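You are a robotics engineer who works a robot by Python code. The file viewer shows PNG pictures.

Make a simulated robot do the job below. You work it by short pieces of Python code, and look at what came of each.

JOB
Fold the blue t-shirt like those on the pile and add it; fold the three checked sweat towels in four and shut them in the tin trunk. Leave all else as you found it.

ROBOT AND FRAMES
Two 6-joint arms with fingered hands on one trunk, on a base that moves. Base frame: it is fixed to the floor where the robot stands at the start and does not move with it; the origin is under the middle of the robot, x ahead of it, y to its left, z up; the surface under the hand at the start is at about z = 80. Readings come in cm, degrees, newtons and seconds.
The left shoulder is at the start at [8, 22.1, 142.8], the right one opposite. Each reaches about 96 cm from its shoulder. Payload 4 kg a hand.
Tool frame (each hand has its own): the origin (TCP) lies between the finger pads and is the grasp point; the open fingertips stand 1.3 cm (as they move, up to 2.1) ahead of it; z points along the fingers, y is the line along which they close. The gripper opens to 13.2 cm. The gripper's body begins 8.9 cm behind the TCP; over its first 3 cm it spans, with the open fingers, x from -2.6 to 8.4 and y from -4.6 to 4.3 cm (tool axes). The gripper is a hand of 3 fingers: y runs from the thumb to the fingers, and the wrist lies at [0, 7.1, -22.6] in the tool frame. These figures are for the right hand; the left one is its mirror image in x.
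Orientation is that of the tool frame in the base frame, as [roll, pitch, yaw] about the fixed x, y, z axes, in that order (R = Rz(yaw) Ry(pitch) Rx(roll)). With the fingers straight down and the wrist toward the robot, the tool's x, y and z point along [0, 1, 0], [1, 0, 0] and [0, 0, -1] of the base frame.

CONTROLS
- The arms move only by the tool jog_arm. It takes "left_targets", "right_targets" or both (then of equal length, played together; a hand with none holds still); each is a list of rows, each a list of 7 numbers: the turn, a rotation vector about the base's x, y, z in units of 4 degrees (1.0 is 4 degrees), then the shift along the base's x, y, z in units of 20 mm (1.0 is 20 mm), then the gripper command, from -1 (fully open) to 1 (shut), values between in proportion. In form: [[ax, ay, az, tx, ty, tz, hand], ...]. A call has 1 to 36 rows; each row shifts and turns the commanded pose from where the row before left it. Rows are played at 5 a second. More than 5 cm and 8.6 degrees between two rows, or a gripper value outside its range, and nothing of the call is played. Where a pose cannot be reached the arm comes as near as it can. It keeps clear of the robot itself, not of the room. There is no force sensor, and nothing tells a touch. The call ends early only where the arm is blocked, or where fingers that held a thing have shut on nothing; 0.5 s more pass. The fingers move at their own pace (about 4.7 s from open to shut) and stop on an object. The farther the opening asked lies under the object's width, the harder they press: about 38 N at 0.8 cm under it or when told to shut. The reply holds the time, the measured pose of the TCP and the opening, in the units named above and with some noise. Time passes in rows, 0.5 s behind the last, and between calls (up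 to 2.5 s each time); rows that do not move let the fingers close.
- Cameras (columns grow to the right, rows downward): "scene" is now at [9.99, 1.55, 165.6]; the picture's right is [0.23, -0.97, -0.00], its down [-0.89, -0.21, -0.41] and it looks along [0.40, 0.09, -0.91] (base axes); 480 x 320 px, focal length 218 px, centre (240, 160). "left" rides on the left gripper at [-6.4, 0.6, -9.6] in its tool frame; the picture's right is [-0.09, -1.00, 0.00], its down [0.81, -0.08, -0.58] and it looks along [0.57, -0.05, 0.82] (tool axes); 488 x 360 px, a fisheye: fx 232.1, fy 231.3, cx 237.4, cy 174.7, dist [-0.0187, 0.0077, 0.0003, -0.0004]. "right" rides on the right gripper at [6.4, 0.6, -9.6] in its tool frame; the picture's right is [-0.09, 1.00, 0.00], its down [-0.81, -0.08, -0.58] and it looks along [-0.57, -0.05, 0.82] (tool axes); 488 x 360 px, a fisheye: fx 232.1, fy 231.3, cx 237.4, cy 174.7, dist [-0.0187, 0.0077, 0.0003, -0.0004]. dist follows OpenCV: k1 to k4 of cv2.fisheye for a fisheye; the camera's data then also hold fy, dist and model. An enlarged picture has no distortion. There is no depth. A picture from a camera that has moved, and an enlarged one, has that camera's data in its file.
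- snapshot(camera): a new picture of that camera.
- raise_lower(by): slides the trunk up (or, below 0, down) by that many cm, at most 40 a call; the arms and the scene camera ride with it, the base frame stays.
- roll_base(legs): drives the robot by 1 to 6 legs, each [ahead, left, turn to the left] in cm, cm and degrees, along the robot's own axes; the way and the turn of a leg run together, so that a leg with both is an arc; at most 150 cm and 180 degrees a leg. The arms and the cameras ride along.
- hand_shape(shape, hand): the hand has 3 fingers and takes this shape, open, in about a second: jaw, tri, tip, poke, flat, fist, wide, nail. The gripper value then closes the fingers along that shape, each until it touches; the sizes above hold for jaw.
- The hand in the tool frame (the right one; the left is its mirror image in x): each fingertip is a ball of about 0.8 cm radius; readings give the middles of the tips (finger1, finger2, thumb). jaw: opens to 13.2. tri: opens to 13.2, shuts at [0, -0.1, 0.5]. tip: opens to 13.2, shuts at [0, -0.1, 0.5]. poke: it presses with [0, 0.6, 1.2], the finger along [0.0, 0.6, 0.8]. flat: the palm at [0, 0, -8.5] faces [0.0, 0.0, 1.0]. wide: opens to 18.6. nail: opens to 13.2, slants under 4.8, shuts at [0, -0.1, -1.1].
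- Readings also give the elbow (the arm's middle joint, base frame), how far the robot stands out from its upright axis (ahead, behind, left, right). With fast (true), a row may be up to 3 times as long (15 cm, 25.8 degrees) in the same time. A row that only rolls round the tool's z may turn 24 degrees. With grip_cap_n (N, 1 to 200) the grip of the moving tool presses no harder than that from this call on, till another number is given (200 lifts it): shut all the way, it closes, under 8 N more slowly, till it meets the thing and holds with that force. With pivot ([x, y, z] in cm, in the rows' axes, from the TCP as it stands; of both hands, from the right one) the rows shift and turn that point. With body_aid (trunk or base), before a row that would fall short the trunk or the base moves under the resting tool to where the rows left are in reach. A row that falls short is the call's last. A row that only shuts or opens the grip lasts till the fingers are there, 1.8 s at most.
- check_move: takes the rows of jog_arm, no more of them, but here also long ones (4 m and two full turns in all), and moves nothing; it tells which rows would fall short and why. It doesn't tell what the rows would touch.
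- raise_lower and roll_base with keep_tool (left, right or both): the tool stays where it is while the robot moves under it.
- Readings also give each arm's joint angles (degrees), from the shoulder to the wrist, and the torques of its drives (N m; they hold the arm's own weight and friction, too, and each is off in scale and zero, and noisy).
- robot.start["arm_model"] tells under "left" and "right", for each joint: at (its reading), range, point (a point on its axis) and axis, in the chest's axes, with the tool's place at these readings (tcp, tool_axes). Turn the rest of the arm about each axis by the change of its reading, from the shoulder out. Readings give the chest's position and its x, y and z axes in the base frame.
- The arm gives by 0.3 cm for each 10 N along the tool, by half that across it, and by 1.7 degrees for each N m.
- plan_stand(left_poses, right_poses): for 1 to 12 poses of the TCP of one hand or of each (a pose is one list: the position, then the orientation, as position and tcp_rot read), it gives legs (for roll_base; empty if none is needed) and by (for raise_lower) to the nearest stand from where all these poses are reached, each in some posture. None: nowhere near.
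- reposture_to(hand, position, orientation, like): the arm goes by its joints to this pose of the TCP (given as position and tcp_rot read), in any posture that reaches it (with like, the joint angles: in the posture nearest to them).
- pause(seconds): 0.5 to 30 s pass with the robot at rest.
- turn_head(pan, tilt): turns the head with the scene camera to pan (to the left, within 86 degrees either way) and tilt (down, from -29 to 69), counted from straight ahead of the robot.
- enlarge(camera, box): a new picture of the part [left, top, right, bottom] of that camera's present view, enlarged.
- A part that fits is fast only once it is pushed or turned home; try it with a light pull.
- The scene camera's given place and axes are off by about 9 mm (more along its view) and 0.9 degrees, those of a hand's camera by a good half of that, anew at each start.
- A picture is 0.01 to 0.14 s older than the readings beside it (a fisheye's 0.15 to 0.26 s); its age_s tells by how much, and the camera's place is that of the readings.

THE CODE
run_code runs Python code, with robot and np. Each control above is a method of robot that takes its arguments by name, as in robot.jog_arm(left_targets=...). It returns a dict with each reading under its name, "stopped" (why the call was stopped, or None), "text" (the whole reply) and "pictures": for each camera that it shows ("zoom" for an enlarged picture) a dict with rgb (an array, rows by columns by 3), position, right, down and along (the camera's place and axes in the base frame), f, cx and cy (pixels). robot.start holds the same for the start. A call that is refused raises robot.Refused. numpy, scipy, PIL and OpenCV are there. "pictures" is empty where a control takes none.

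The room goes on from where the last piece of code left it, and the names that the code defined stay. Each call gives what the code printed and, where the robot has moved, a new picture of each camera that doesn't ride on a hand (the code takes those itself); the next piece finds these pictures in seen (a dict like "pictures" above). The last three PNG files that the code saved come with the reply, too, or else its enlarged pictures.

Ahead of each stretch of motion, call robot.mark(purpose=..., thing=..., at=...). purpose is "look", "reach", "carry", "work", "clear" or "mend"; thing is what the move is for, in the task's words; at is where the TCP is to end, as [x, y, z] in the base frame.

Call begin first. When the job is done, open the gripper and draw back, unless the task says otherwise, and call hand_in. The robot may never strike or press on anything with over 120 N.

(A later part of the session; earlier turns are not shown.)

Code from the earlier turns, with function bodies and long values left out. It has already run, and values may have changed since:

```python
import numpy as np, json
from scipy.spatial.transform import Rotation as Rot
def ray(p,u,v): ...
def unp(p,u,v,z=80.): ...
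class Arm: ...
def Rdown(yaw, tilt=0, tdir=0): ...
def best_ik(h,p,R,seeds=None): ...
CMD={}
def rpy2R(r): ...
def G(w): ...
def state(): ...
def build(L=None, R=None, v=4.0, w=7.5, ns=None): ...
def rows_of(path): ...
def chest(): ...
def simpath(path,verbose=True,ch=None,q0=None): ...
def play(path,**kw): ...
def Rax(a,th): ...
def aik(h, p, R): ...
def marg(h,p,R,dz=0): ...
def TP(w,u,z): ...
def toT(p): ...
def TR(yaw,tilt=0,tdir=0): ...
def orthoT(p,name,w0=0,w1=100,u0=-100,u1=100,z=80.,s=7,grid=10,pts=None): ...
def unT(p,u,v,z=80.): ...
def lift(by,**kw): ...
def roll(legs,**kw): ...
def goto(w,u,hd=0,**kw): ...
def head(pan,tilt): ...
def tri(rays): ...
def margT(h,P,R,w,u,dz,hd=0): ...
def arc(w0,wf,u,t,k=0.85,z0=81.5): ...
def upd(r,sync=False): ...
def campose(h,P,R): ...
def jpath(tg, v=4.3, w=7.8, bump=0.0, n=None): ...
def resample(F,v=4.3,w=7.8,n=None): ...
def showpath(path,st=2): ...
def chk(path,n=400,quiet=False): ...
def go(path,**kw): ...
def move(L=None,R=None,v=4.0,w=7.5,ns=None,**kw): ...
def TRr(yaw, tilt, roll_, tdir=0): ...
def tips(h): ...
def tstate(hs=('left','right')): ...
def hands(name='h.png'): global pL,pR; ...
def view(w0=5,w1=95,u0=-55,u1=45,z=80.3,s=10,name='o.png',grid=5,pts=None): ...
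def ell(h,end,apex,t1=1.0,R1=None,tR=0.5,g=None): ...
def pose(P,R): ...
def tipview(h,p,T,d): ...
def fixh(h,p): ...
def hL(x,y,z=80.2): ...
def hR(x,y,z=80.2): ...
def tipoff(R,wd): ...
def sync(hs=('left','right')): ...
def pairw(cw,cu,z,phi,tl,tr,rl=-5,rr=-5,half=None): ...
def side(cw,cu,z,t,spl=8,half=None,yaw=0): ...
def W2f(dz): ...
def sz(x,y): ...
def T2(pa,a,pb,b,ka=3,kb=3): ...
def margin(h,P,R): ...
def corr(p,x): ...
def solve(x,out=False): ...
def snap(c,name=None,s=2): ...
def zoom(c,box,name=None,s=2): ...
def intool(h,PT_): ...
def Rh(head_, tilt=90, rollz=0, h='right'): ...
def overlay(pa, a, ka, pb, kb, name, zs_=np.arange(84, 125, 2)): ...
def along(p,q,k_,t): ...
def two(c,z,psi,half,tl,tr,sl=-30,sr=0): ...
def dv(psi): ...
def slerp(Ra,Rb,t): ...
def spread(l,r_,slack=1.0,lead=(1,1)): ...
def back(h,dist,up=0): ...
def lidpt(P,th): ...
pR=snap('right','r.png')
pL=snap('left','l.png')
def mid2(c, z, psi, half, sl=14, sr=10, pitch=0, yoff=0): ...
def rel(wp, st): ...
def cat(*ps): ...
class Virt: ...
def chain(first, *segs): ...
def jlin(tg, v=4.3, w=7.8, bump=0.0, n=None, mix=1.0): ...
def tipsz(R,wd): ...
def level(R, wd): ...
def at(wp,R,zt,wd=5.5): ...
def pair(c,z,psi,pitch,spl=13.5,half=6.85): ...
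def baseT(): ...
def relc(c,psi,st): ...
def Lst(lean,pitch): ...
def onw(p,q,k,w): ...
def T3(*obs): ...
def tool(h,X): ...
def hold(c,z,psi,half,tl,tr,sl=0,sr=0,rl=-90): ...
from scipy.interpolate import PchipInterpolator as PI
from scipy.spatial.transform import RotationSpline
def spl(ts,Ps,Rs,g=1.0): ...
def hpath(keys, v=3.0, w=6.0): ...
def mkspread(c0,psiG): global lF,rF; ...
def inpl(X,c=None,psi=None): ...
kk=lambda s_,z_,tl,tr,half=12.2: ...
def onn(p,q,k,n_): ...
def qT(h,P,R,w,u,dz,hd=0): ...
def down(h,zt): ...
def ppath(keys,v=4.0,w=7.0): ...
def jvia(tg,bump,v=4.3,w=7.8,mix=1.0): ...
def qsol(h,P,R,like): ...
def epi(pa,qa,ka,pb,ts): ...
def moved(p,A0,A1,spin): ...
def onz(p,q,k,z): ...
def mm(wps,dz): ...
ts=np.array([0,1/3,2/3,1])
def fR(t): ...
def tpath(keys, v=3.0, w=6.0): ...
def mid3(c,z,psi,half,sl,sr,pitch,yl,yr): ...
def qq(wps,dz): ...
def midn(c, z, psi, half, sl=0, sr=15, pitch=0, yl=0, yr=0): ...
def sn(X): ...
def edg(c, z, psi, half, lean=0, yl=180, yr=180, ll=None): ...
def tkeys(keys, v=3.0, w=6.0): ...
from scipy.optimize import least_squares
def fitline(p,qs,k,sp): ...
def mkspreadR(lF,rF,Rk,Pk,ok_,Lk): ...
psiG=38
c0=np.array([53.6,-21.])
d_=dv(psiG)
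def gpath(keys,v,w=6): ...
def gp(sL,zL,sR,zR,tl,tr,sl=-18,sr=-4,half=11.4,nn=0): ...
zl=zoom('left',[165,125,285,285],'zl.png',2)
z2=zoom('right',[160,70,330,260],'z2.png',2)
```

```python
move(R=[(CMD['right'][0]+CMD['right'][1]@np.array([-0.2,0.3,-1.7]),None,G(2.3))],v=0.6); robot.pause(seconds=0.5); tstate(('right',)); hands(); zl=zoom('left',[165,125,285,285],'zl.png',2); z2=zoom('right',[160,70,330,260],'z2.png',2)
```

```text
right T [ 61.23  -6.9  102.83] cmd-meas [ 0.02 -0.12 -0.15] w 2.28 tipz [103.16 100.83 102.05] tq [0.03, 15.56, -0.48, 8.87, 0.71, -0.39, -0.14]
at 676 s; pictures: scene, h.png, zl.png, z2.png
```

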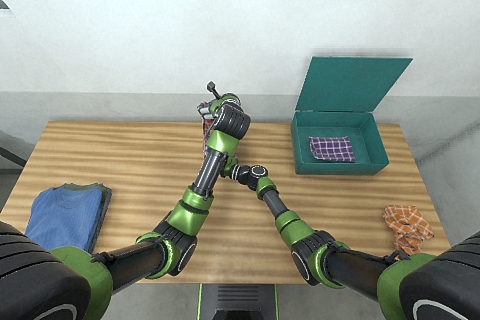

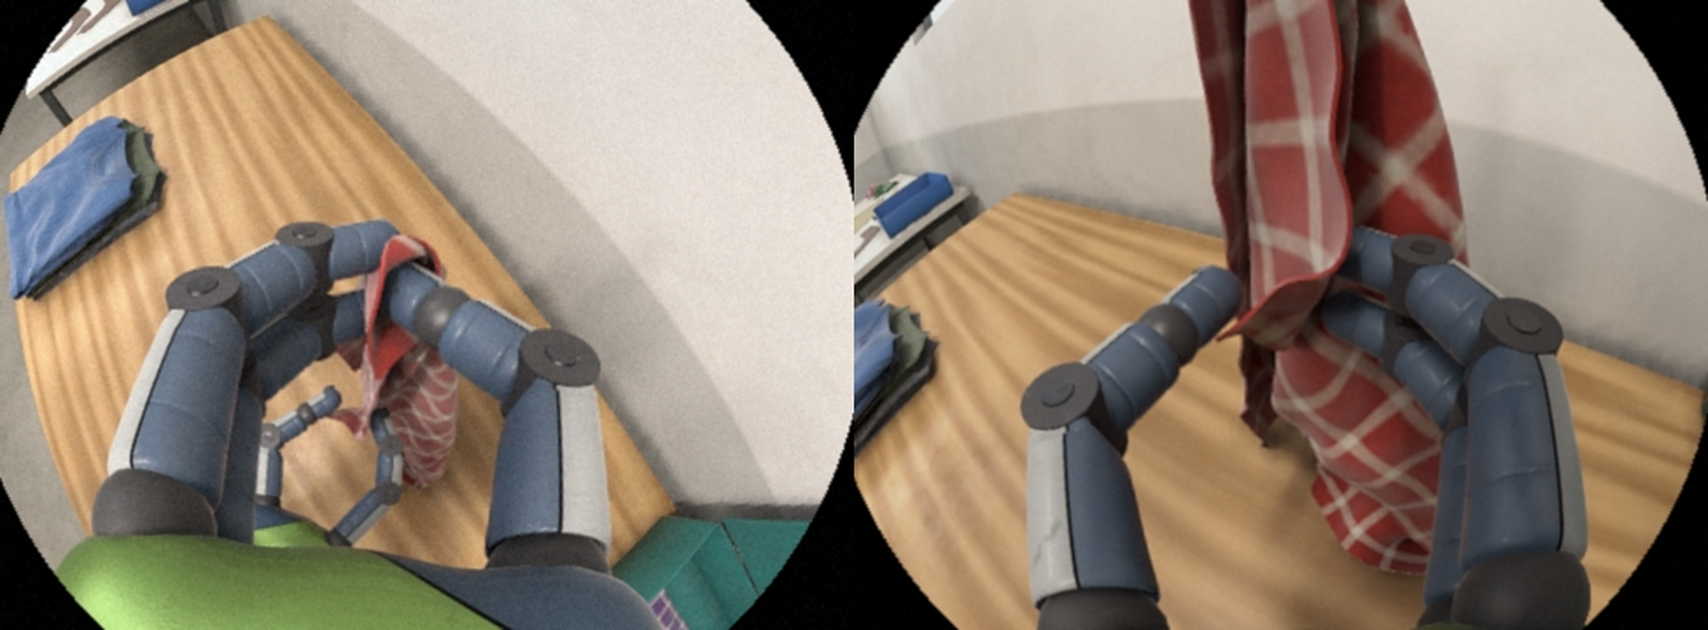

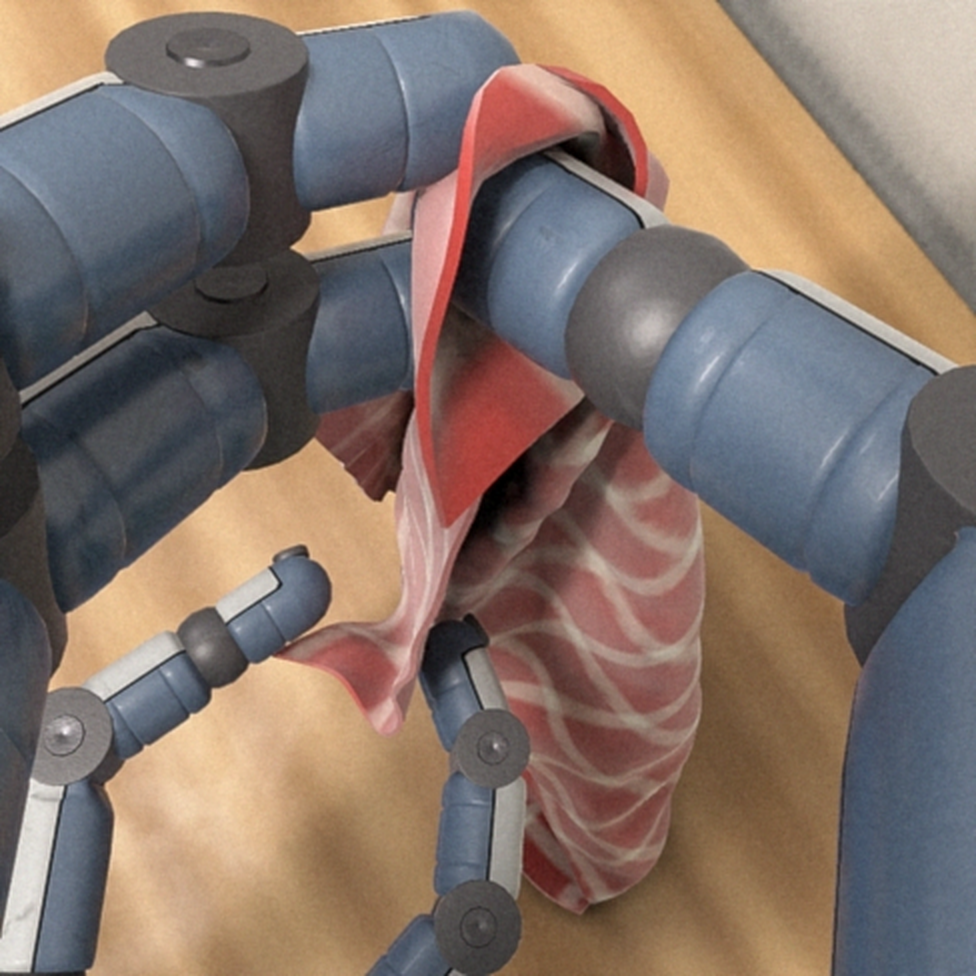

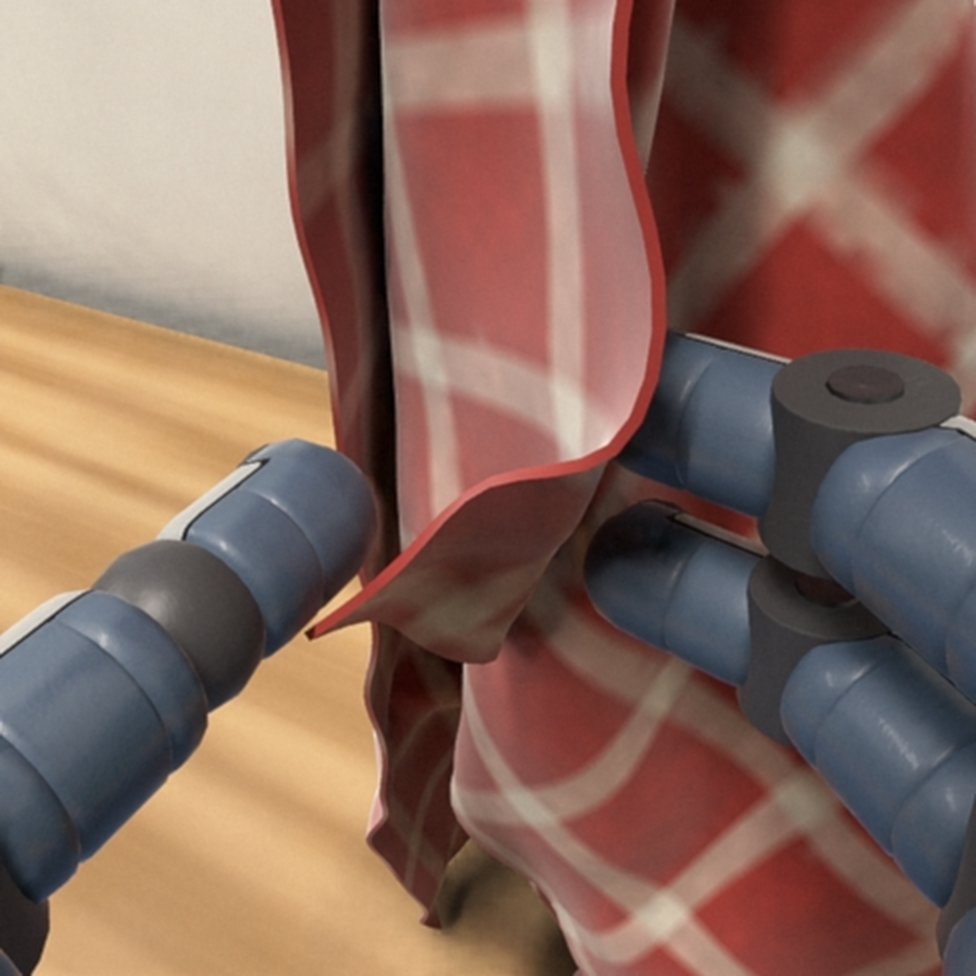

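```python
import inspect
print(CMD)
hands()
```

```text
{'left': [array([ 64.29920721,  11.25219764, 122.        ]), array([[-2.27775947e-01, -9.21863152e-01,  3.13506695e-01],
       [-5.41857565e-01,  3.87515586e-01,  7.45802956e-01],
       [-8.09016994e-01,  2.05088489e-16, -5.87785252e-01]]), 1.0], 'right': [array([ 60.95278046,   9.2949074 , 102.67879401]), array([[ 7.10209554e-02,  7.33729865e-01,  6.75719254e-01],
       [ 7.66956552e-02, -6.79441304e-01,  7.29710416e-01],
       [ 9.94521895e-01, -1.14164774e-17, -1.04528463e-01]]), 0.6515151515151516]}
at 676 s; pictures: h.png
```

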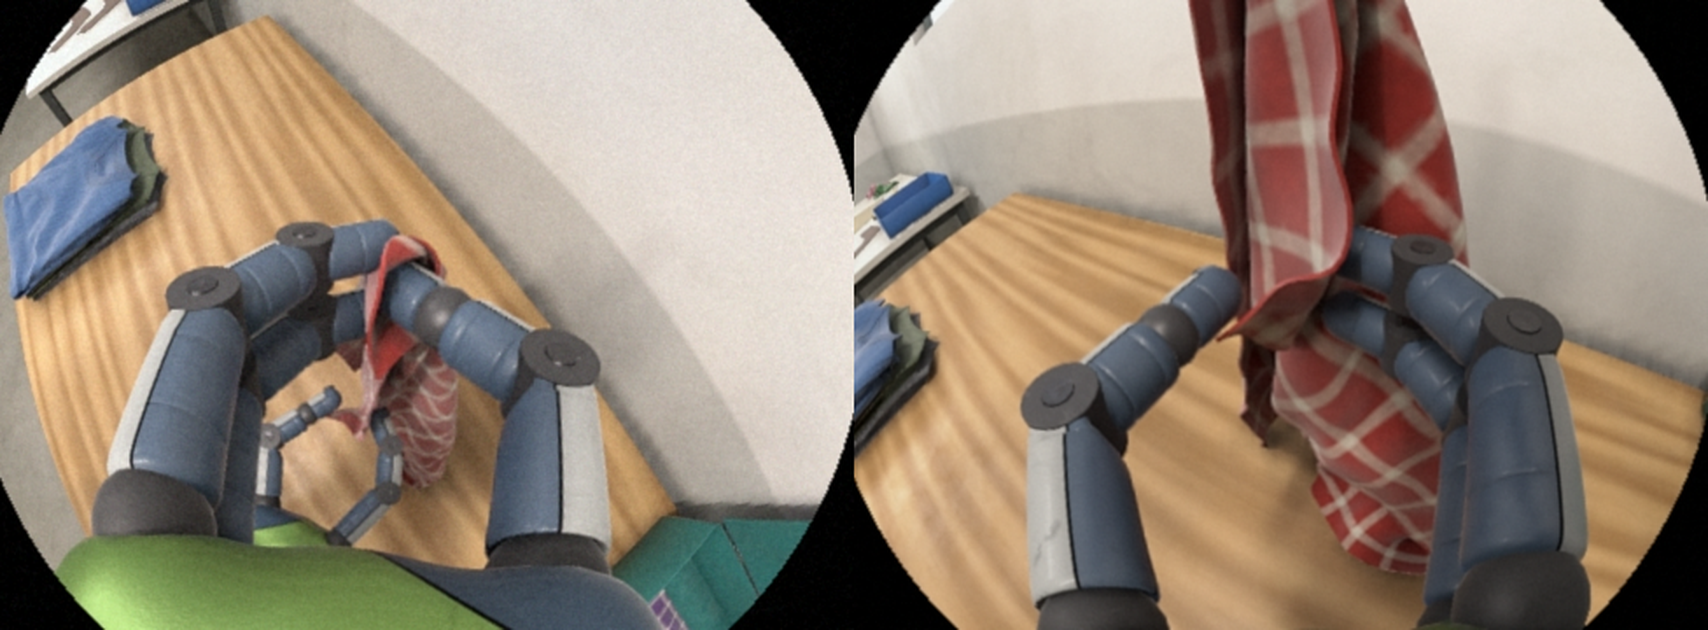

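```python
robot.mark(purpose='reach',thing='red sweat towel',at=[float(x) for x in CMD['right'][0].round(1)])
ok=move(R=[(back('right',0.3),None,G(0.6)),(None,None,1.0)],ns=[5,3])
tstate(); hands()
zs=zoom('scene',[170,60,330,200],'z.png',1)
```

```text
left T [ 64.87  -5.85 122.  ] cmd-meas [ 0.13 -0.15 -0.  ] w 0.76 tipz [122.09 120.12 121.43] tq [-0.13, 18.78, 0.24, 8.27, -0.74, 0.84, -0.32]
right T [ 61.05  -7.11 102.78] cmd-meas [-0.05 -0.06 -0.1 ] w 0.46 tipz [103.15 100.8  101.97] tq [0.08, 16.55, -0.92, 8.15, 0.66, -0.37, -0.31]
at 679 s; pictures: scene, h.png, z.png
```

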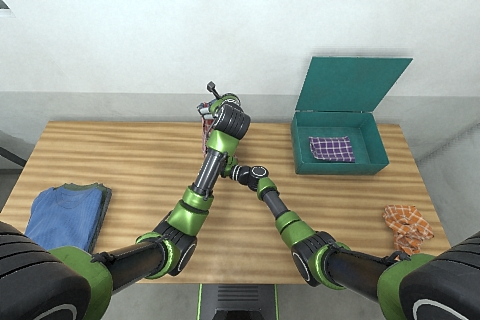

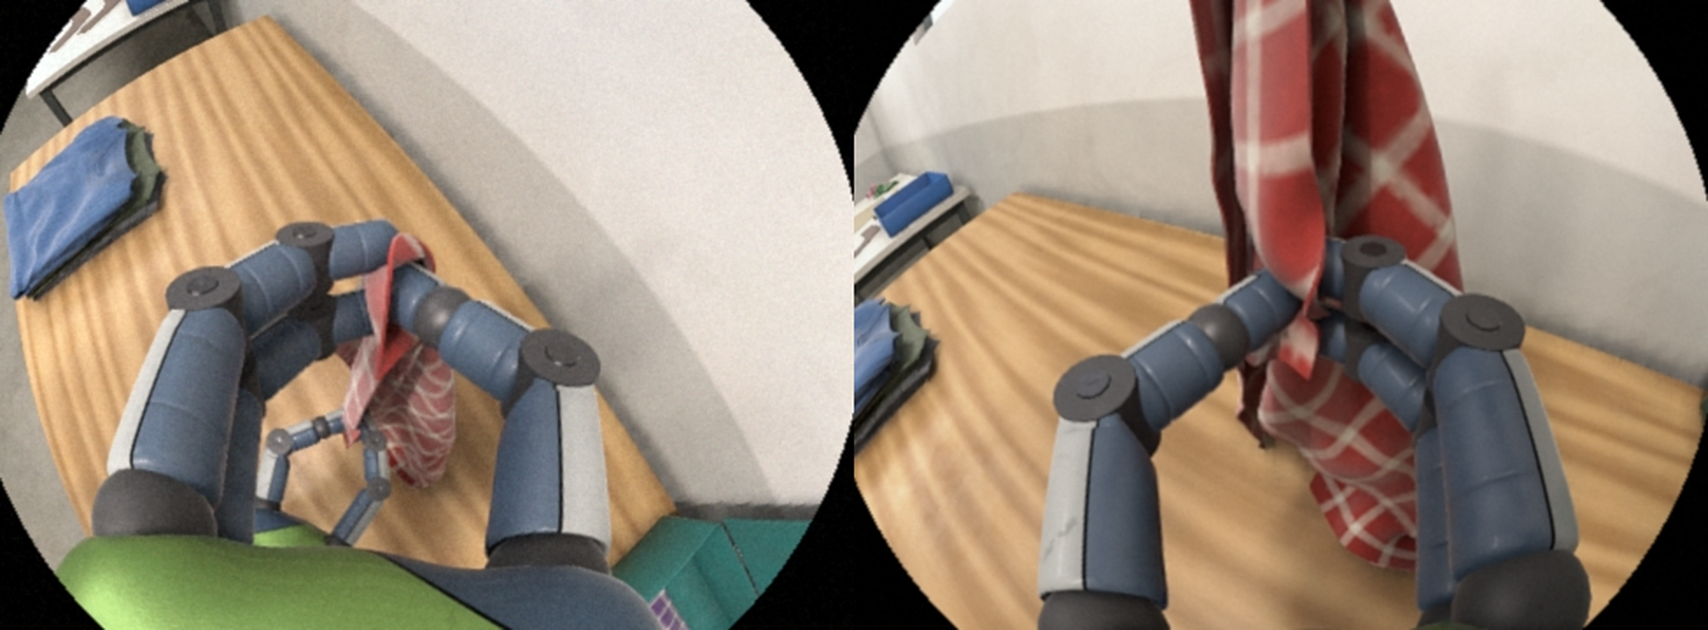

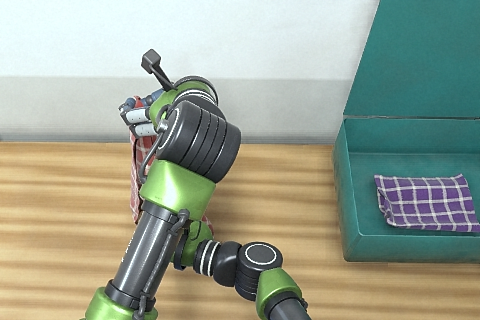

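```python
def mkspreadL(lF,rF,Lk,Pk,ok_,Rk,v=2.6,w=6.5):
    o=toT(CMD['right'][0]-CMD['left'][0]); L0=np.linalg.norm(o); el0=np.degrees(np.arcsin(o[2]/L0))
    oF=toT(rF[0]-lF[0])
    sph=lambda L_,a_,e_: L_*np.r_[np.cos(np.radians(e_))*dv(a_),np.sin(np.radians(e_))]
    O=np.array([o,*[sph(*k) for k in ok_],oF]); Ls=np.linalg.norm(O,axis=1)
    fL=spl(ts,[CMD['left'][0],*Pk,lF[0]],[CMD['left'][1],*Lk,lF[1]])
    fo=PI(ts,O); fl=PI(ts,Ls)
    rs=RotationSpline(ts,Rot.from_matrix(np.array([CMD['right'][1],*Rk,rF[1]])))
    def fR(t):
        o_=fo(t); o_=o_/np.linalg.norm(o_)*fl(t)
        return [fL(t)[0]+TP(*o_),rs(t).as_matrix(),1.0]
    return resample({'left':fL,'right':fR},v=v,w=w)
for r_ in(90,-90):
    print(r_,np.degrees(Rot.from_matrix(Rh(20,80,r_,'left')@TR(20,80,20).T).magnitude()),np.degrees(Rot.from_matrix(Rh(36,80,r_)@TR(36,80,36).T).magnitude()))
lF,rF=two(c0-1*d_,126,psiG,11.9,80,80,-18,-2)
pth=mkspreadL(lF,rF,[Rh(36,64,30,'left'),Rh(25,74,62,'left')],[TP(58,-6,125),TP(51,-9,126.3)],[(21,-65,-64),(22.5,-55,-31)],[Rh(34,84,-28),Rh(35,82,-60)])
showpath(pth,1); simpath(pth); print(chk(pth))
```

```text
90 8.202823383628387e-15 179.99999999999997
-90 179.99999999999997 5.997364117425936e-15
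left [[64, -6, 123], [63, -6, 123], [62, -6, 124], [61, -6, 124], [60, -6, 124], [59, -6, 125], [58, -6, 125], [56, -6, 125], [55, -7, 126], [54, -7, 126], [53, -8, 126], [52, -9, 126], [51, -9, 126], [50, -10, 126], [48, -10, 126], [47, -11, 126], [46, -12, 126], [45, -12, 126]]
right [[61, -8, 103], [61, -9, 103], [61, -10, 104], [62, -11, 104], [62, -13, 105], [62, -14, 106], [62, -15, 106], [62, -16, 107], [62, -18, 109], [62, -20, 110], [62, -22, 112], [62, -24, 113], [62, -25, 115], [62, -27, 117], [61, -28, 119], [61, -29, 121], [61, -30, 124], [60, -31, 126]]
left rows 18 maxerr 0.00 bad [] qmin [ -56.  -10.    0.  111.  -41. -107.   57.] qmax [-27.   9.   0. 136. -14. -65. 139.] end [ -56.  -10.    0.  134.  -41. -107.   57.] step 8
right rows 18 maxerr 0.00 bad [] qmin [-22.  -3.   0.  63.  24. -92. -32.] qmax [  5.   6.   0. 127.  98. -50. -14.] end [  5.  -2.   0. 127.  24. -92. -32.] step 5
every row is in reach
True
at 679 s; pictures: scene
```

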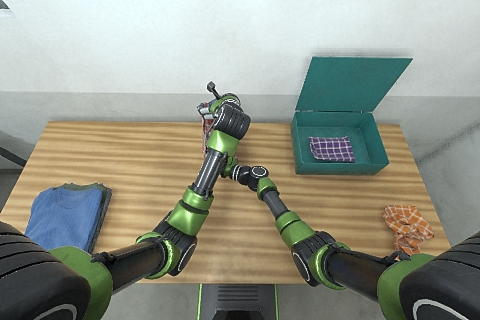

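```python
pth=mkspreadL(lF,rF,[Rh(36,64,30,'left'),Rh(25,74,62,'left')],[TP(57,-6,125),TP(50,-9,126.3)],[(21,-80,-64),(22.5,-60,-31)],[Rh(34,84,-28),Rh(35,82,-60)])
robot.mark(purpose='work',thing='red sweat towel',at=[float(x) for x in rF[0].round(1)])
ok=go(pth)
tstate(); hands()
zs=zoom('scene',[150,70,370,250],'z.png',1)
```

```text
left T [ 45.39 -12.23 126.04] cmd-meas [ 0.09 -0.01 -0.04] w 0.57 tipz [125.52 125.7  125.16] tq [0.83, 4.9, -0.12, 6.69, -1.45, -0.67, 0.59]
right T [ 60.05 -30.82 126.15] cmd-meas [ 0.09 -0.17 -0.15] w 0.34 tipz [125.61 125.86 125.03] tq [1.88, 15.18, -0.58, 9.29, -0.8, 0.83, 0.3]
at 684 s; pictures: scene, h.png, z.png
```

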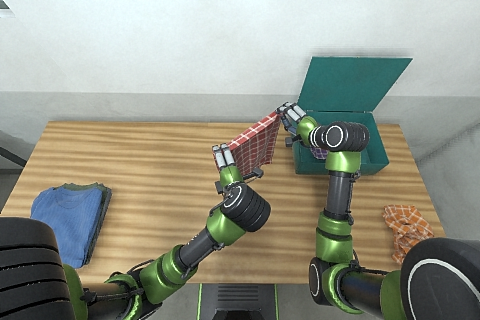

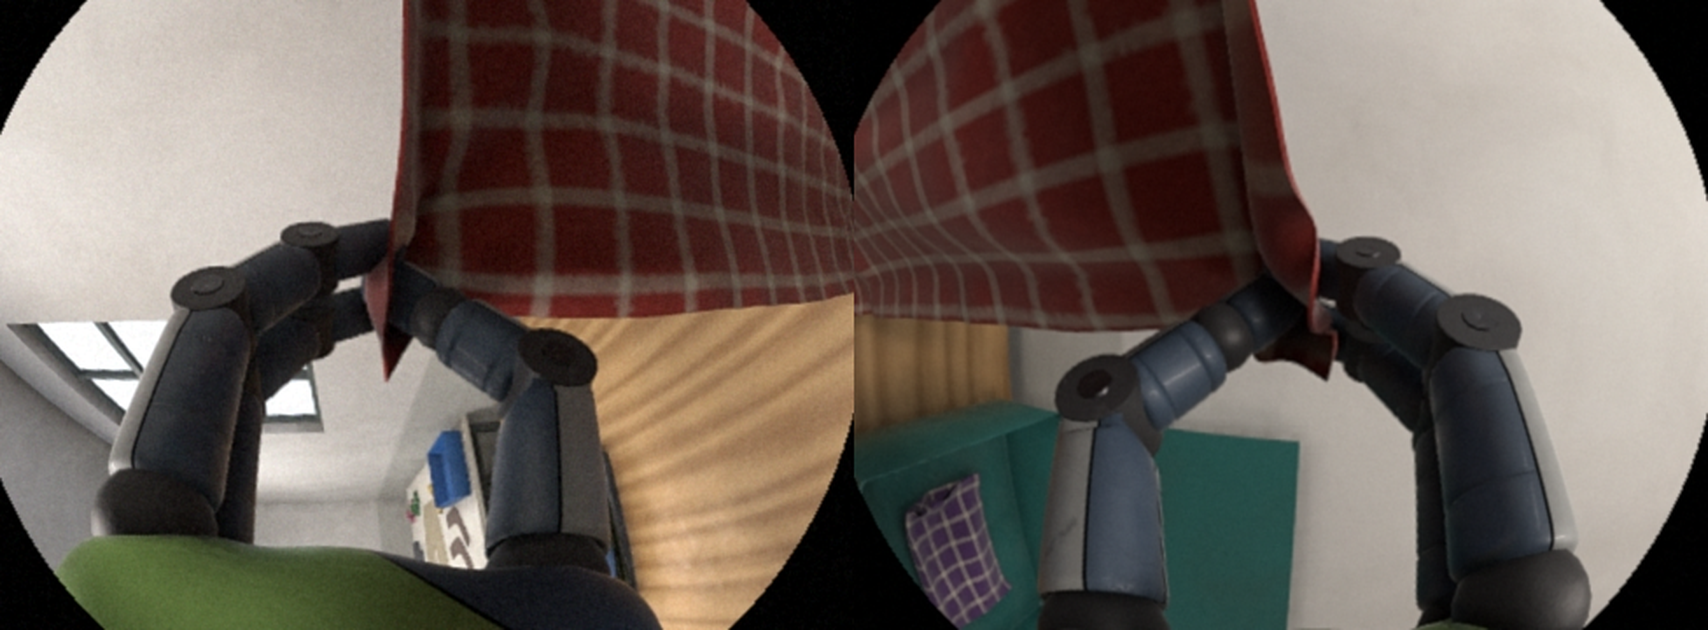

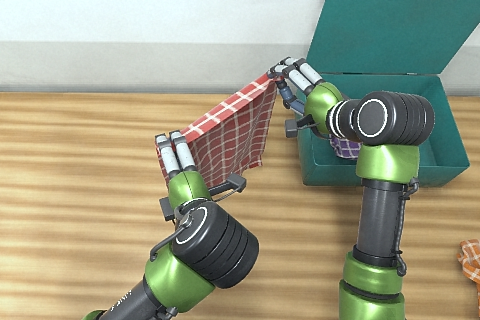

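```python
zs=zoom('scene',[205,95,305,185],'z.png',2)
zl=zoom('left',[300,20,488,220],'zl.png',2)
zr=zoom('right',[0,20,190,220],'zr.png',2)
```

```text
at 687 s; pictures: z.png, zl.png, zr.png
```

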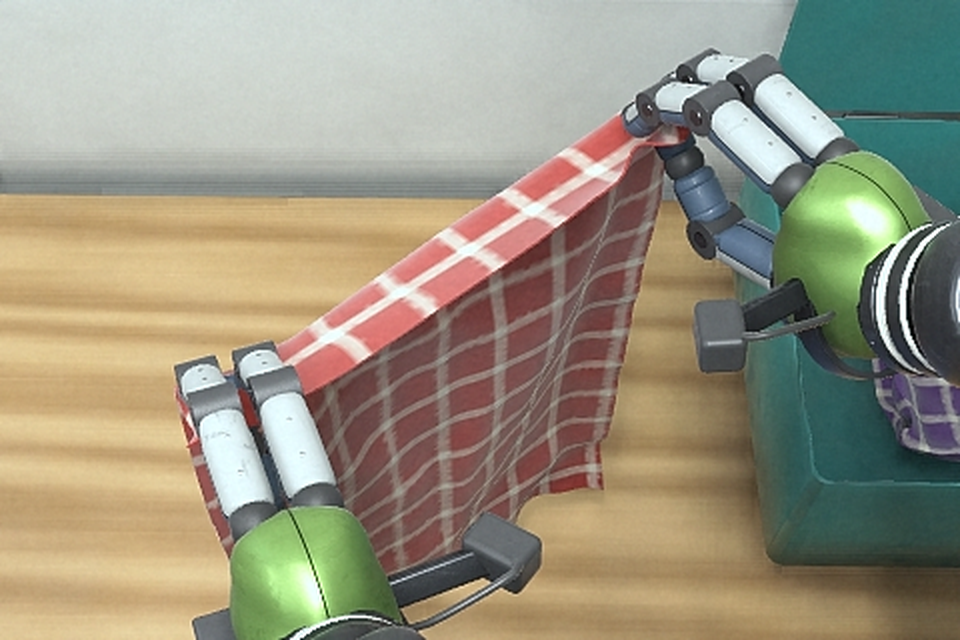

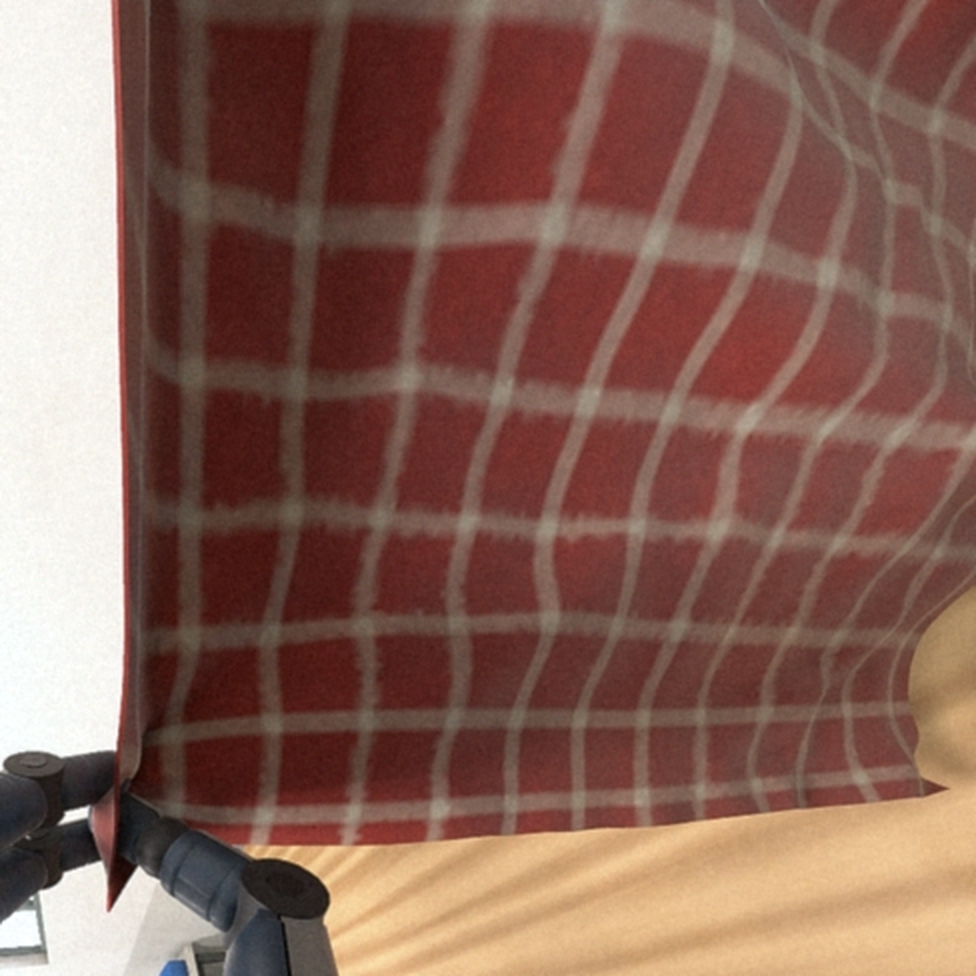

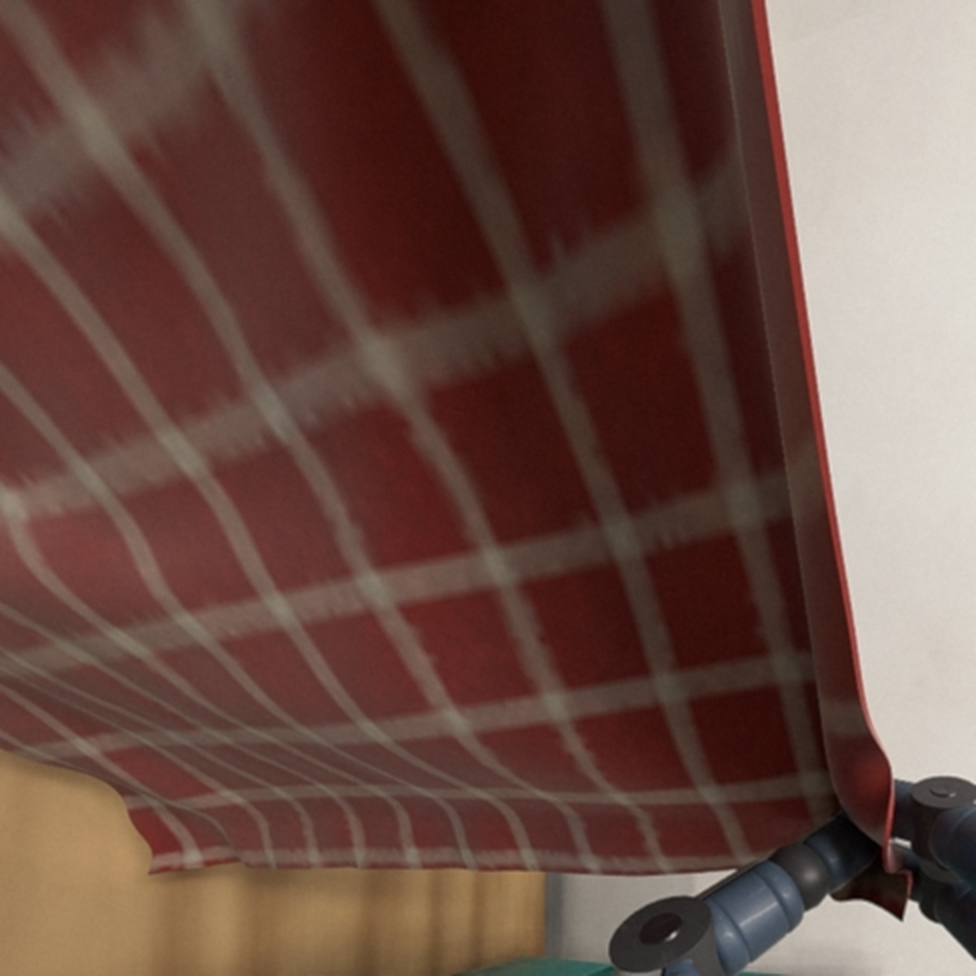

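```python
X,e=T3((zs,(603,488),2),(zr,(150,872),2)); print(X,e,inpl(X))
for z in(82,83,84,85): print(z,inpl(onz(zl,(948,788),2,z)),inpl(onz(zr,(150,872),2,z)),inpl(onz(zs,(603,488),2,z)))
keys=[(-4,125.4,-4,125.4,80,80,-20,-4,11.8,0),(-0.2,122.8,-0.2,122.8,78,78,-18,-4,11.8,0),(8.6,115,8.6,115,72,70,-18,-6,11.8,0),(23.2,100,23.2,100,64,60,-18,-10,11.8,0)]
for k in keys: print(mm(gp(*k),15.4),qq(gp(*k),15.4))
pth=gpath(keys,[1.1,1.6,2.3,2.3]); simpath(pth); chk(pth)
```

```text
[ 62.3 -33.9  85.4] [0.23, 0.23] [ -1.1 -15.5  85.4]
82 [-2.  11.7 82. ] [ -0.1 -16.3  82. ] [ -0.3 -17.2  82. ]
83 [-2.2 11.7 83. ] [ -0.4 -16.1  83. ] [ -0.6 -16.7  83. ]
84 [-2.5 11.6 84. ] [ -0.6 -15.8  84. ] [ -0.9 -16.2  84. ]
85 [-2.7 11.5 85. ] [ -0.8 -15.6  85. ] [ -1.2 -15.8  85. ]
[7, 17] [(-61, 134, -41, -108, 60), (7, 130, 25, -91, -33)]
[12, 24] [(-53, 131, -37, -103, 59), (2, 123, 21, -88, -30)]
[26, 33] [(-33, 121, -25, -89, 49), (-8, 103, 12, -82, -22)]
[47, 23] [(-10, 87, -12, -68, 32), (-17, 37, 4, -54, -12)]
left rows 22 maxerr 0.02 bad [] qmin [ -61.  -12.    0.   86.  -41. -108.   32.] qmax [-10.   2.   0. 134. -12. -68.  60.] end [-10.   2.   0.  86. -12. -68.  32.] step 4
right rows 22 maxerr 0.02 bad [] qmin [-17.  -7.   0.  37.   4. -91. -33.] qmax [  7.  37.   0. 130.  25. -54. -12.] end [-17.  37.   0.  37.   4. -54. -12.] step 12
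every row is in reach
at 687 s; pictures: scene
```

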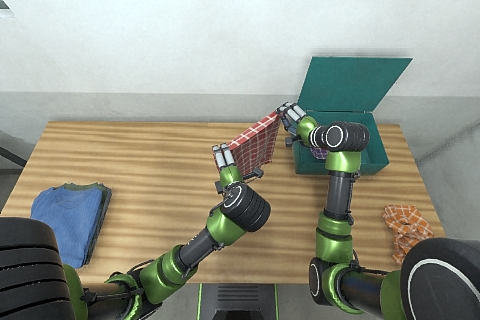

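```python
def fitl(p,qs,k,sp,t0,wv=0.3):
    o=toT(p['position']); D=[toT(ray(p,(q[0]+.5)/k-.5,(q[1]+.5)/k-.5)) for q in qs]
    def f(t):
        X=[o+d*ti for d,ti in zip(D,t)]; r=[]
        for i in range(len(X)-1):
            v=X[i+1]-X[i]; r+= [np.linalg.norm(v)-sp[i], wv*v[0],wv*v[1]]
        return r
    s=least_squares(f,t0); return [(o+d*ti) for d,ti in zip(D,s.x)]
qs=[(262,820),(352,812),(440,806),(513,805),(578,803),(640,800),(698,795),(752,790),(800,783),(858,778),(915,770)]
for X in fitl(zl,qs,2,[3.48]*10,np.linspace(14,42,11)): print(inpl(X))
print()
qs=[(732,858),(657,858),(590,858),(528,858),(470,858),(410,858),(360,856),(315,855),(270,855),(225,850),(190,858)]
for X in fitl(zr,qs,2,[3.48]*10,np.linspace(14,42,11)): print(inpl(X))
```

```text
[ -2.2  12.2 121.2]
[ -2.   12.1 117.7]
[ -2.2  11.9 114.2]
[ -2.1  12.  110.7]
[ -1.9  12.  107.3]
[ -1.9  12.  103.8]
[ -1.8  11.8 100.3]
[-1.8 11.6 96.9]
[-1.7 11.4 93.4]
[-1.9 11.1 89.9]
[-2.1 10.7 86.5]

[  1.2 -14.5 120.3]
[  1.1 -14.6 116.8]
[  1.  -14.7 113.4]
[  1.  -14.9 109.9]
[  1.  -15.  106.4]
[  0.7 -14.9 102.9]
[  0.7 -15.   99.5]
[  0.8 -15.1  96. ]
[  0.7 -15.2  92.5]
[  0.7 -15.   89. ]
[  0.5 -15.6  85.6]
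at 687 s; pictures: none, as the robot has not moved
```

```python
keys=[(-3.6,124.4,-3.6,124.4,80,80,-20,-4,11.8,0),(-0.2,121.4,-0.2,121.4,78,78,-18,-4,11.8,0),(8.6,113.8,8.6,113.8,72,70,-18,-6,11.8,0),(23.0,99.4,23.0,99.4,64,60,-18,-10,11.8,0)]
pth=gpath(keys,[1.1,1.6,2.3,2.3])
robot.mark(purpose='work',thing='red sweat towel',at=[float(x) for x in pth['right'][-1][0].round(1)])
ok=go(pth)
tstate(); hands()
zs=zoom('scene',[180,95,320,215],'z.png',2)
```

```text
left T [64.37  2.46 99.48] cmd-meas [ 0.09 -0.   -0.08] w 0.53 tipz [98.91 99.05 98.72] tq [1.47, 11.07, -0.26, 7.67, -0.6, -0.2, 0.37]
right T [ 79.   -15.92  99.52] cmd-meas [-0.01 -0.22 -0.12] w 0.34 tipz [98.89 99.04 98.57] tq [3.37, 30.92, -0.33, 9.44, -0.25, 0.49, 0.04]
at 693 s; pictures: scene, h.png, z.png
```

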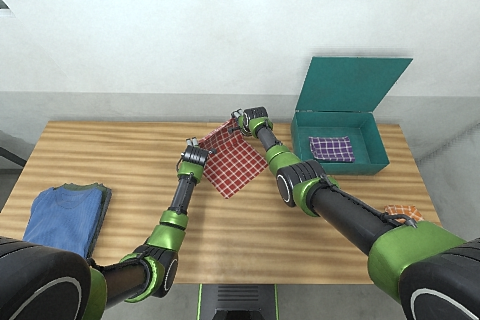

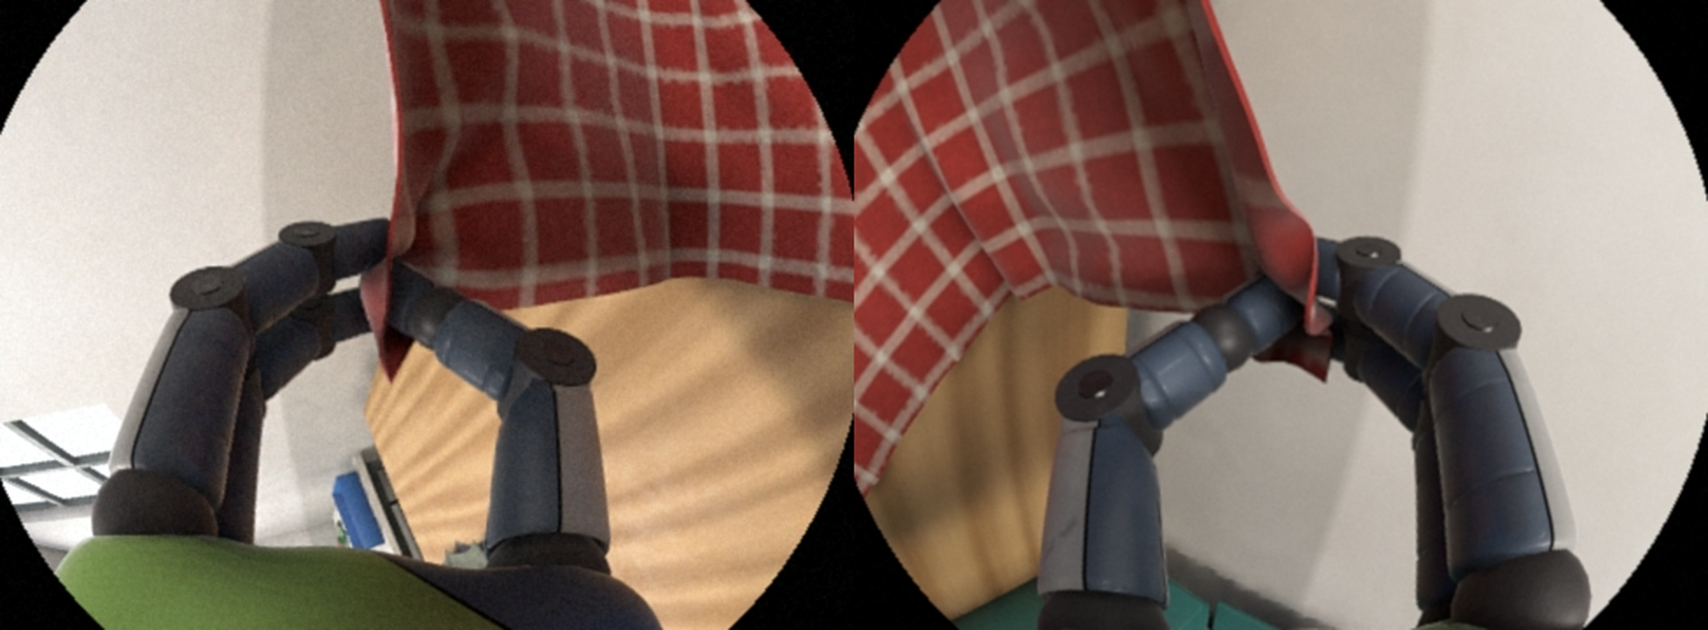

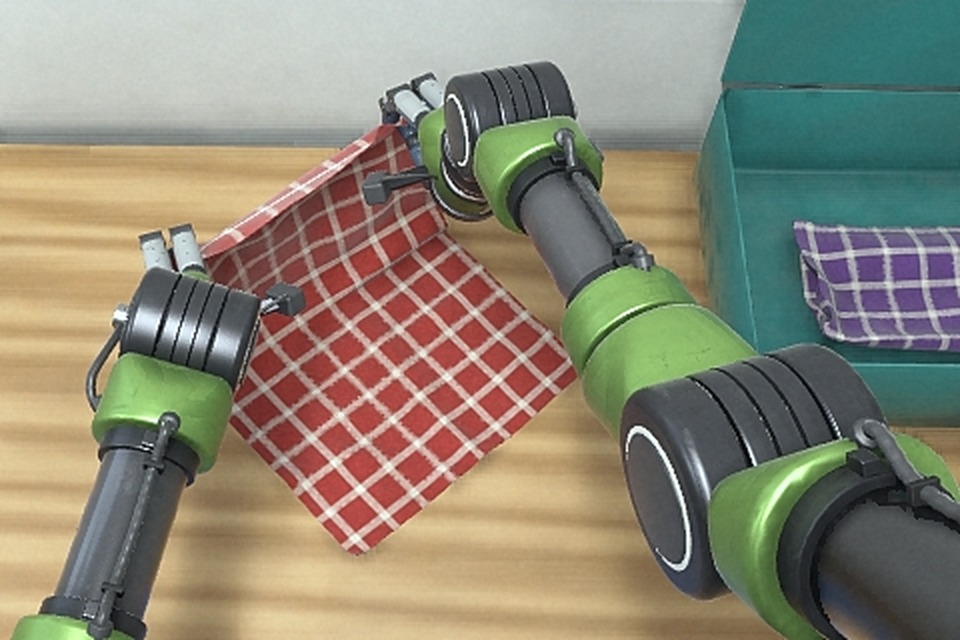

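```python
for nm,q in dict(cornL=(357,558),hemM=(470,467),hemR=(578,378),sideL=(230,422),sideR1=(565,350),sideR2=(448,234),st7R=(420,248),st1R=(555,378),st1L=(357,533)).items(): print(nm,inpl(onz(zs,q,2,80.25)))
for nm,q in dict(sR_a=(862-854,492),sR_b=(955-854,362),sR_c=(1012-854,298),sR_d=(1048-854,283)).items(): print(nm,inpl(onz(pR,q,1.75,80.25)))
for nm,q in dict(sL_a=(850,302),sL_b=(765,285),sL_c=(700,277),sL_d=(668,280)).items(): print(nm,inpl(onz(pL,q,1.75,80.25)))
zz=view(38,90,-42,12,80.25,16,'o.png')
```

```text
cornL [-1.3 11.8 80.2]
hemM [-0.5 -1.5 80.2]
hemR [  0.5 -15.5  80.2]
sideL [16.6 13.7 80.2]
sideR1 [  3.6 -16.4  80.2]
sideR2 [ 21.1 -15.5  80.2]
st7R [ 21.4 -12.2  80.2]
st1R [  1.9 -13.7  80.2]
st1L [ 0.6 10.5 80.2]
sR_a [  4.3 -16.3  80.2]
sR_b [ 15.4 -15.8  80.2]
sR_c [ 21.1 -15.6  80.2]
sR_d [ 23.8 -16.6  80.2]
sL_a [11.5 13.4 80.2]
sL_b [16.9 13.8 80.2]
sL_c [21.3 14.4 80.2]
sL_d [23.6 15.2 80.2]
at 693 s; pictures: o.png
```

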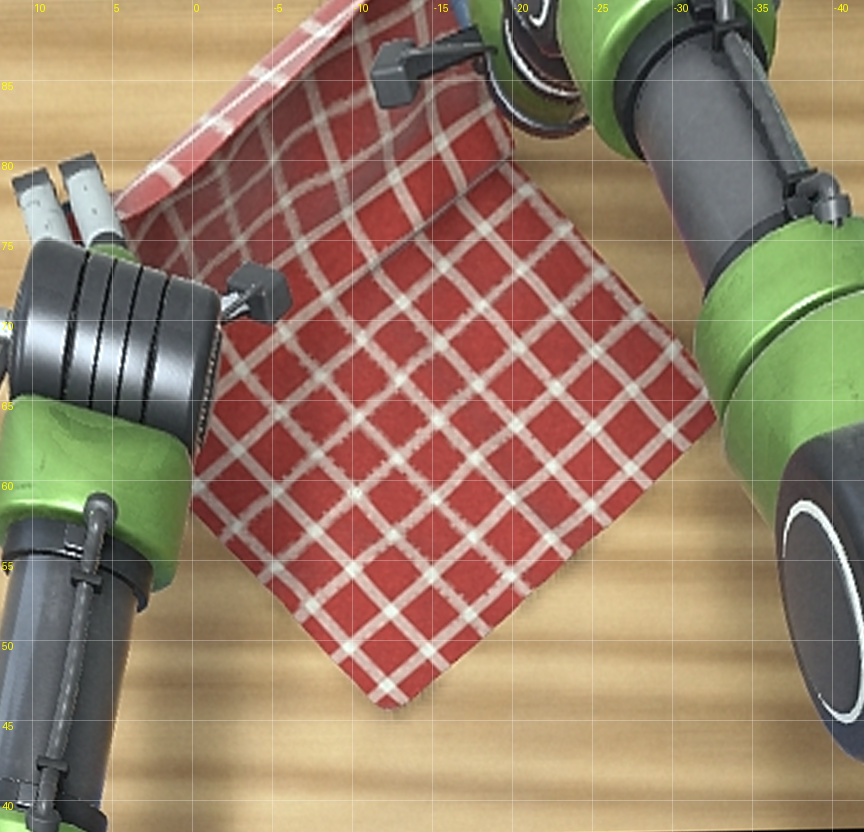

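```python
keys=[(19,99.4,19.6,99.4,62,58,-18,-8,11.7,-0.2),(14,96.6,15.4,96.6,59,56,-17,-6,11.7,-0.5),(9.3,92,11.2,92,56,54,-16,-4,11.7,-0.9),(5.3,87.4,7.5,87.4,53,52,-15,-2,11.7,-1.2),(2.8,84,5.1,84,50,50,-14,0,11.7,-1.3)]
pth=gpath(keys,[2.3,2.2,2.0,1.7,1.2])
for k in keys: print(mm(gp(*k),15.4))
e=gp(*keys[-1]); print(tipsz(e[0][1],0.4)+84,tipsz(e[1][1],0.4)+84)
robot.mark(purpose='work',thing='red sweat towel',at=[float(x) for x in pth['right'][-1][0].round(1)])
ok=go(pth)
tstate(); hands()
zs=zoom('scene',[180,110,300,215],'z.png',2)
```

```text
[44, 36]
[43, 40]
[46, 37]
[50, 30]
[53, 20]
[83.64465064 83.64465064 82.08738032] [83.64465064 83.64465064 82.08738032]
left T [ 49.34 -11.11  84.14] cmd-meas [ 0.06  0.03 -0.14] w 0.49 tipz [83.49 83.6  83.5 ] tq [1.31, 6.25, -0.34, 5.1, -0.09, -0.42, 0.51]
right T [ 65.58 -28.01  84.19] cmd-meas [ 0.04 -0.09 -0.19] w 0.34 tipz [83.5  83.58 83.27] tq [0.51, 24.4, -0.58, 9.51, -0.05, 0.41, 0.06]
at 698 s; pictures: scene, h.png, z.png
```

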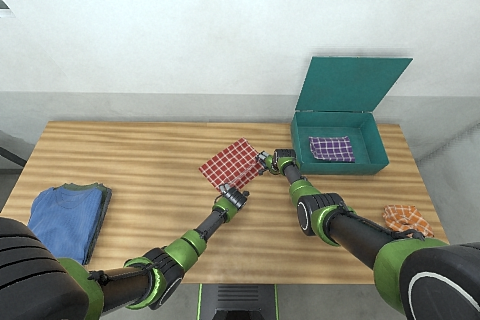

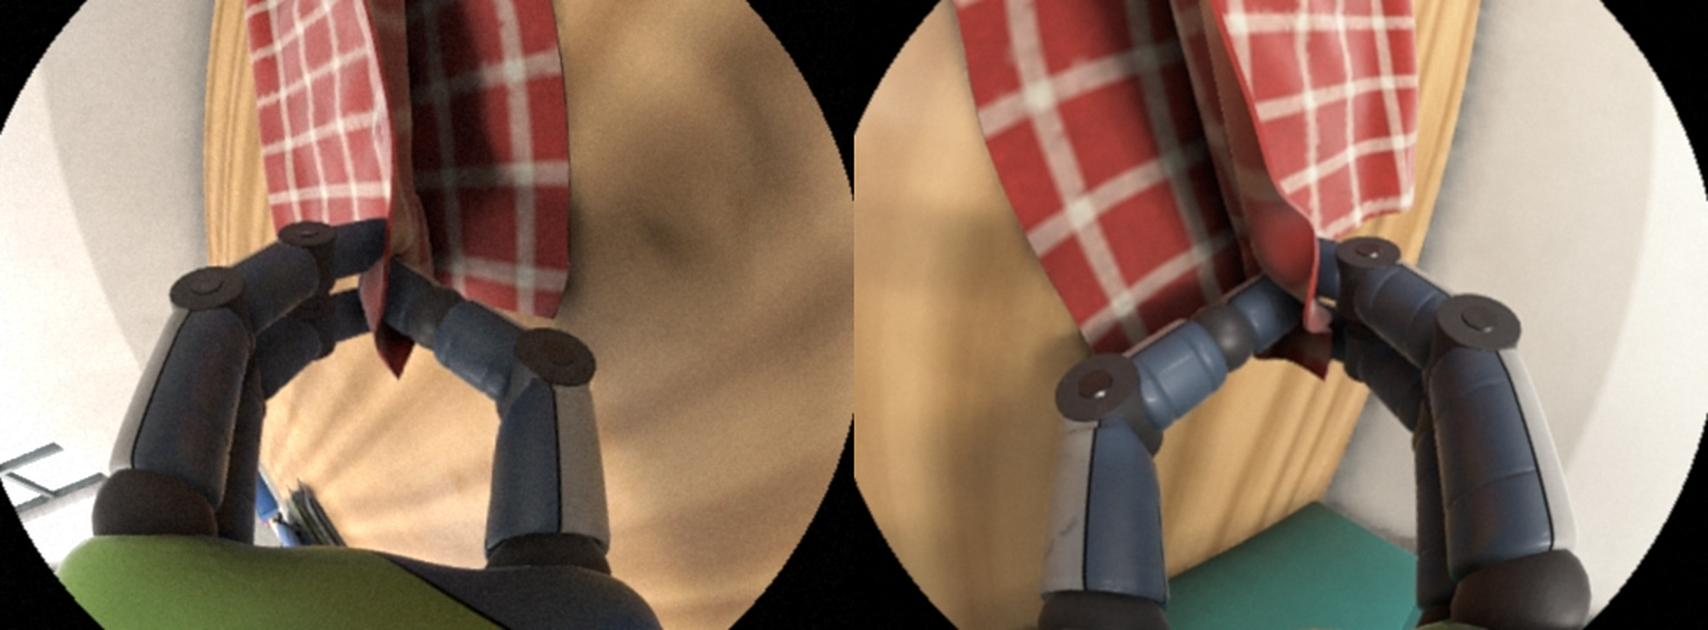

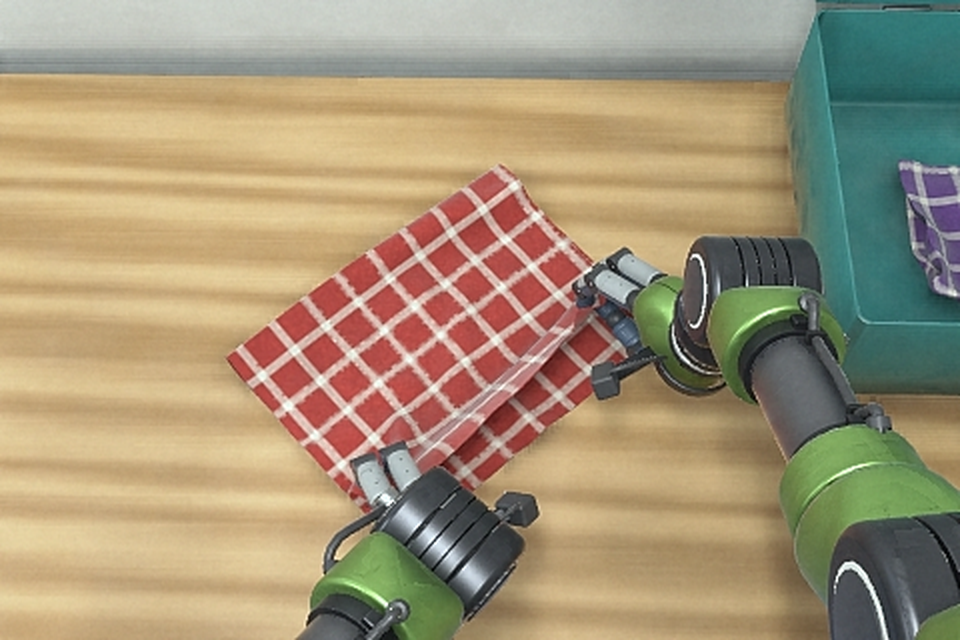

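```python
for nm,q,z in [('creaseL',(226,357),81),('creaseR',(500,165),81),('creaseM',(368,255),81),('st6L',(256,381),80.9),('st6M',(390,277),80.9),('st6R',(500,190),81.2),('st5L',(283,410),80.7),('st4L',(310,441),80.7),('st3L',(340,472),80.7),('st5M',(413,302),80.7),('st4M',(440,327),80.7),('st3M',(466,353),80.7),('sideR',(585,258),80.7),('sideR2',(540,210),80.7),('sideL',(330,485),80.7),('lowhem',(530,440),80.25)]:
    print(nm,inpl(onz(zs,q,2,z)))
print(inpl(onz(pL,(557,318),1.75,80.25)),inpl(onz(pL,(567,170),1.75,80.25)),inpl(onz(pR,(1085-854,345),1.75,80.25)),inpl(onz(pR,(980-854,130),1.75,80.25)))
z2=zoom('scene',[195,130,275,200],'z.png',2)
```

```text
creaseL [20.2 14.1 81. ]
creaseR [ 21.8 -15.6  81. ]
creaseM [21.2 -0.9 81. ]
st6L [16.9 13.3 80.9]
st6M [18.4 -1.2 80.9]
st6R [ 19.6 -13.9  81.2]
st5L [13.5 12.9 80.7]
st4L [10.  12.6 80.7]
st3L [ 6.4 12.2 80.7]
st5M [15.3 -1.4 80.7]
st4M [12.  -1.8 80.7]
st3M [ 8.8 -2.1 80.7]
sideR [  9.9 -15.8  80.7]
sideR2 [ 16.1 -15.7  80.7]
sideL [ 5.9 13.4 80.7]
lowhem [-0.4 -1.7 80.2]
[-1.2 12.  80.2] [-1.4  7.2 80.2] [  0.3 -13.3  80.2] [-0.5 -6.3 80.2]
at 698 s; pictures: z.png
```

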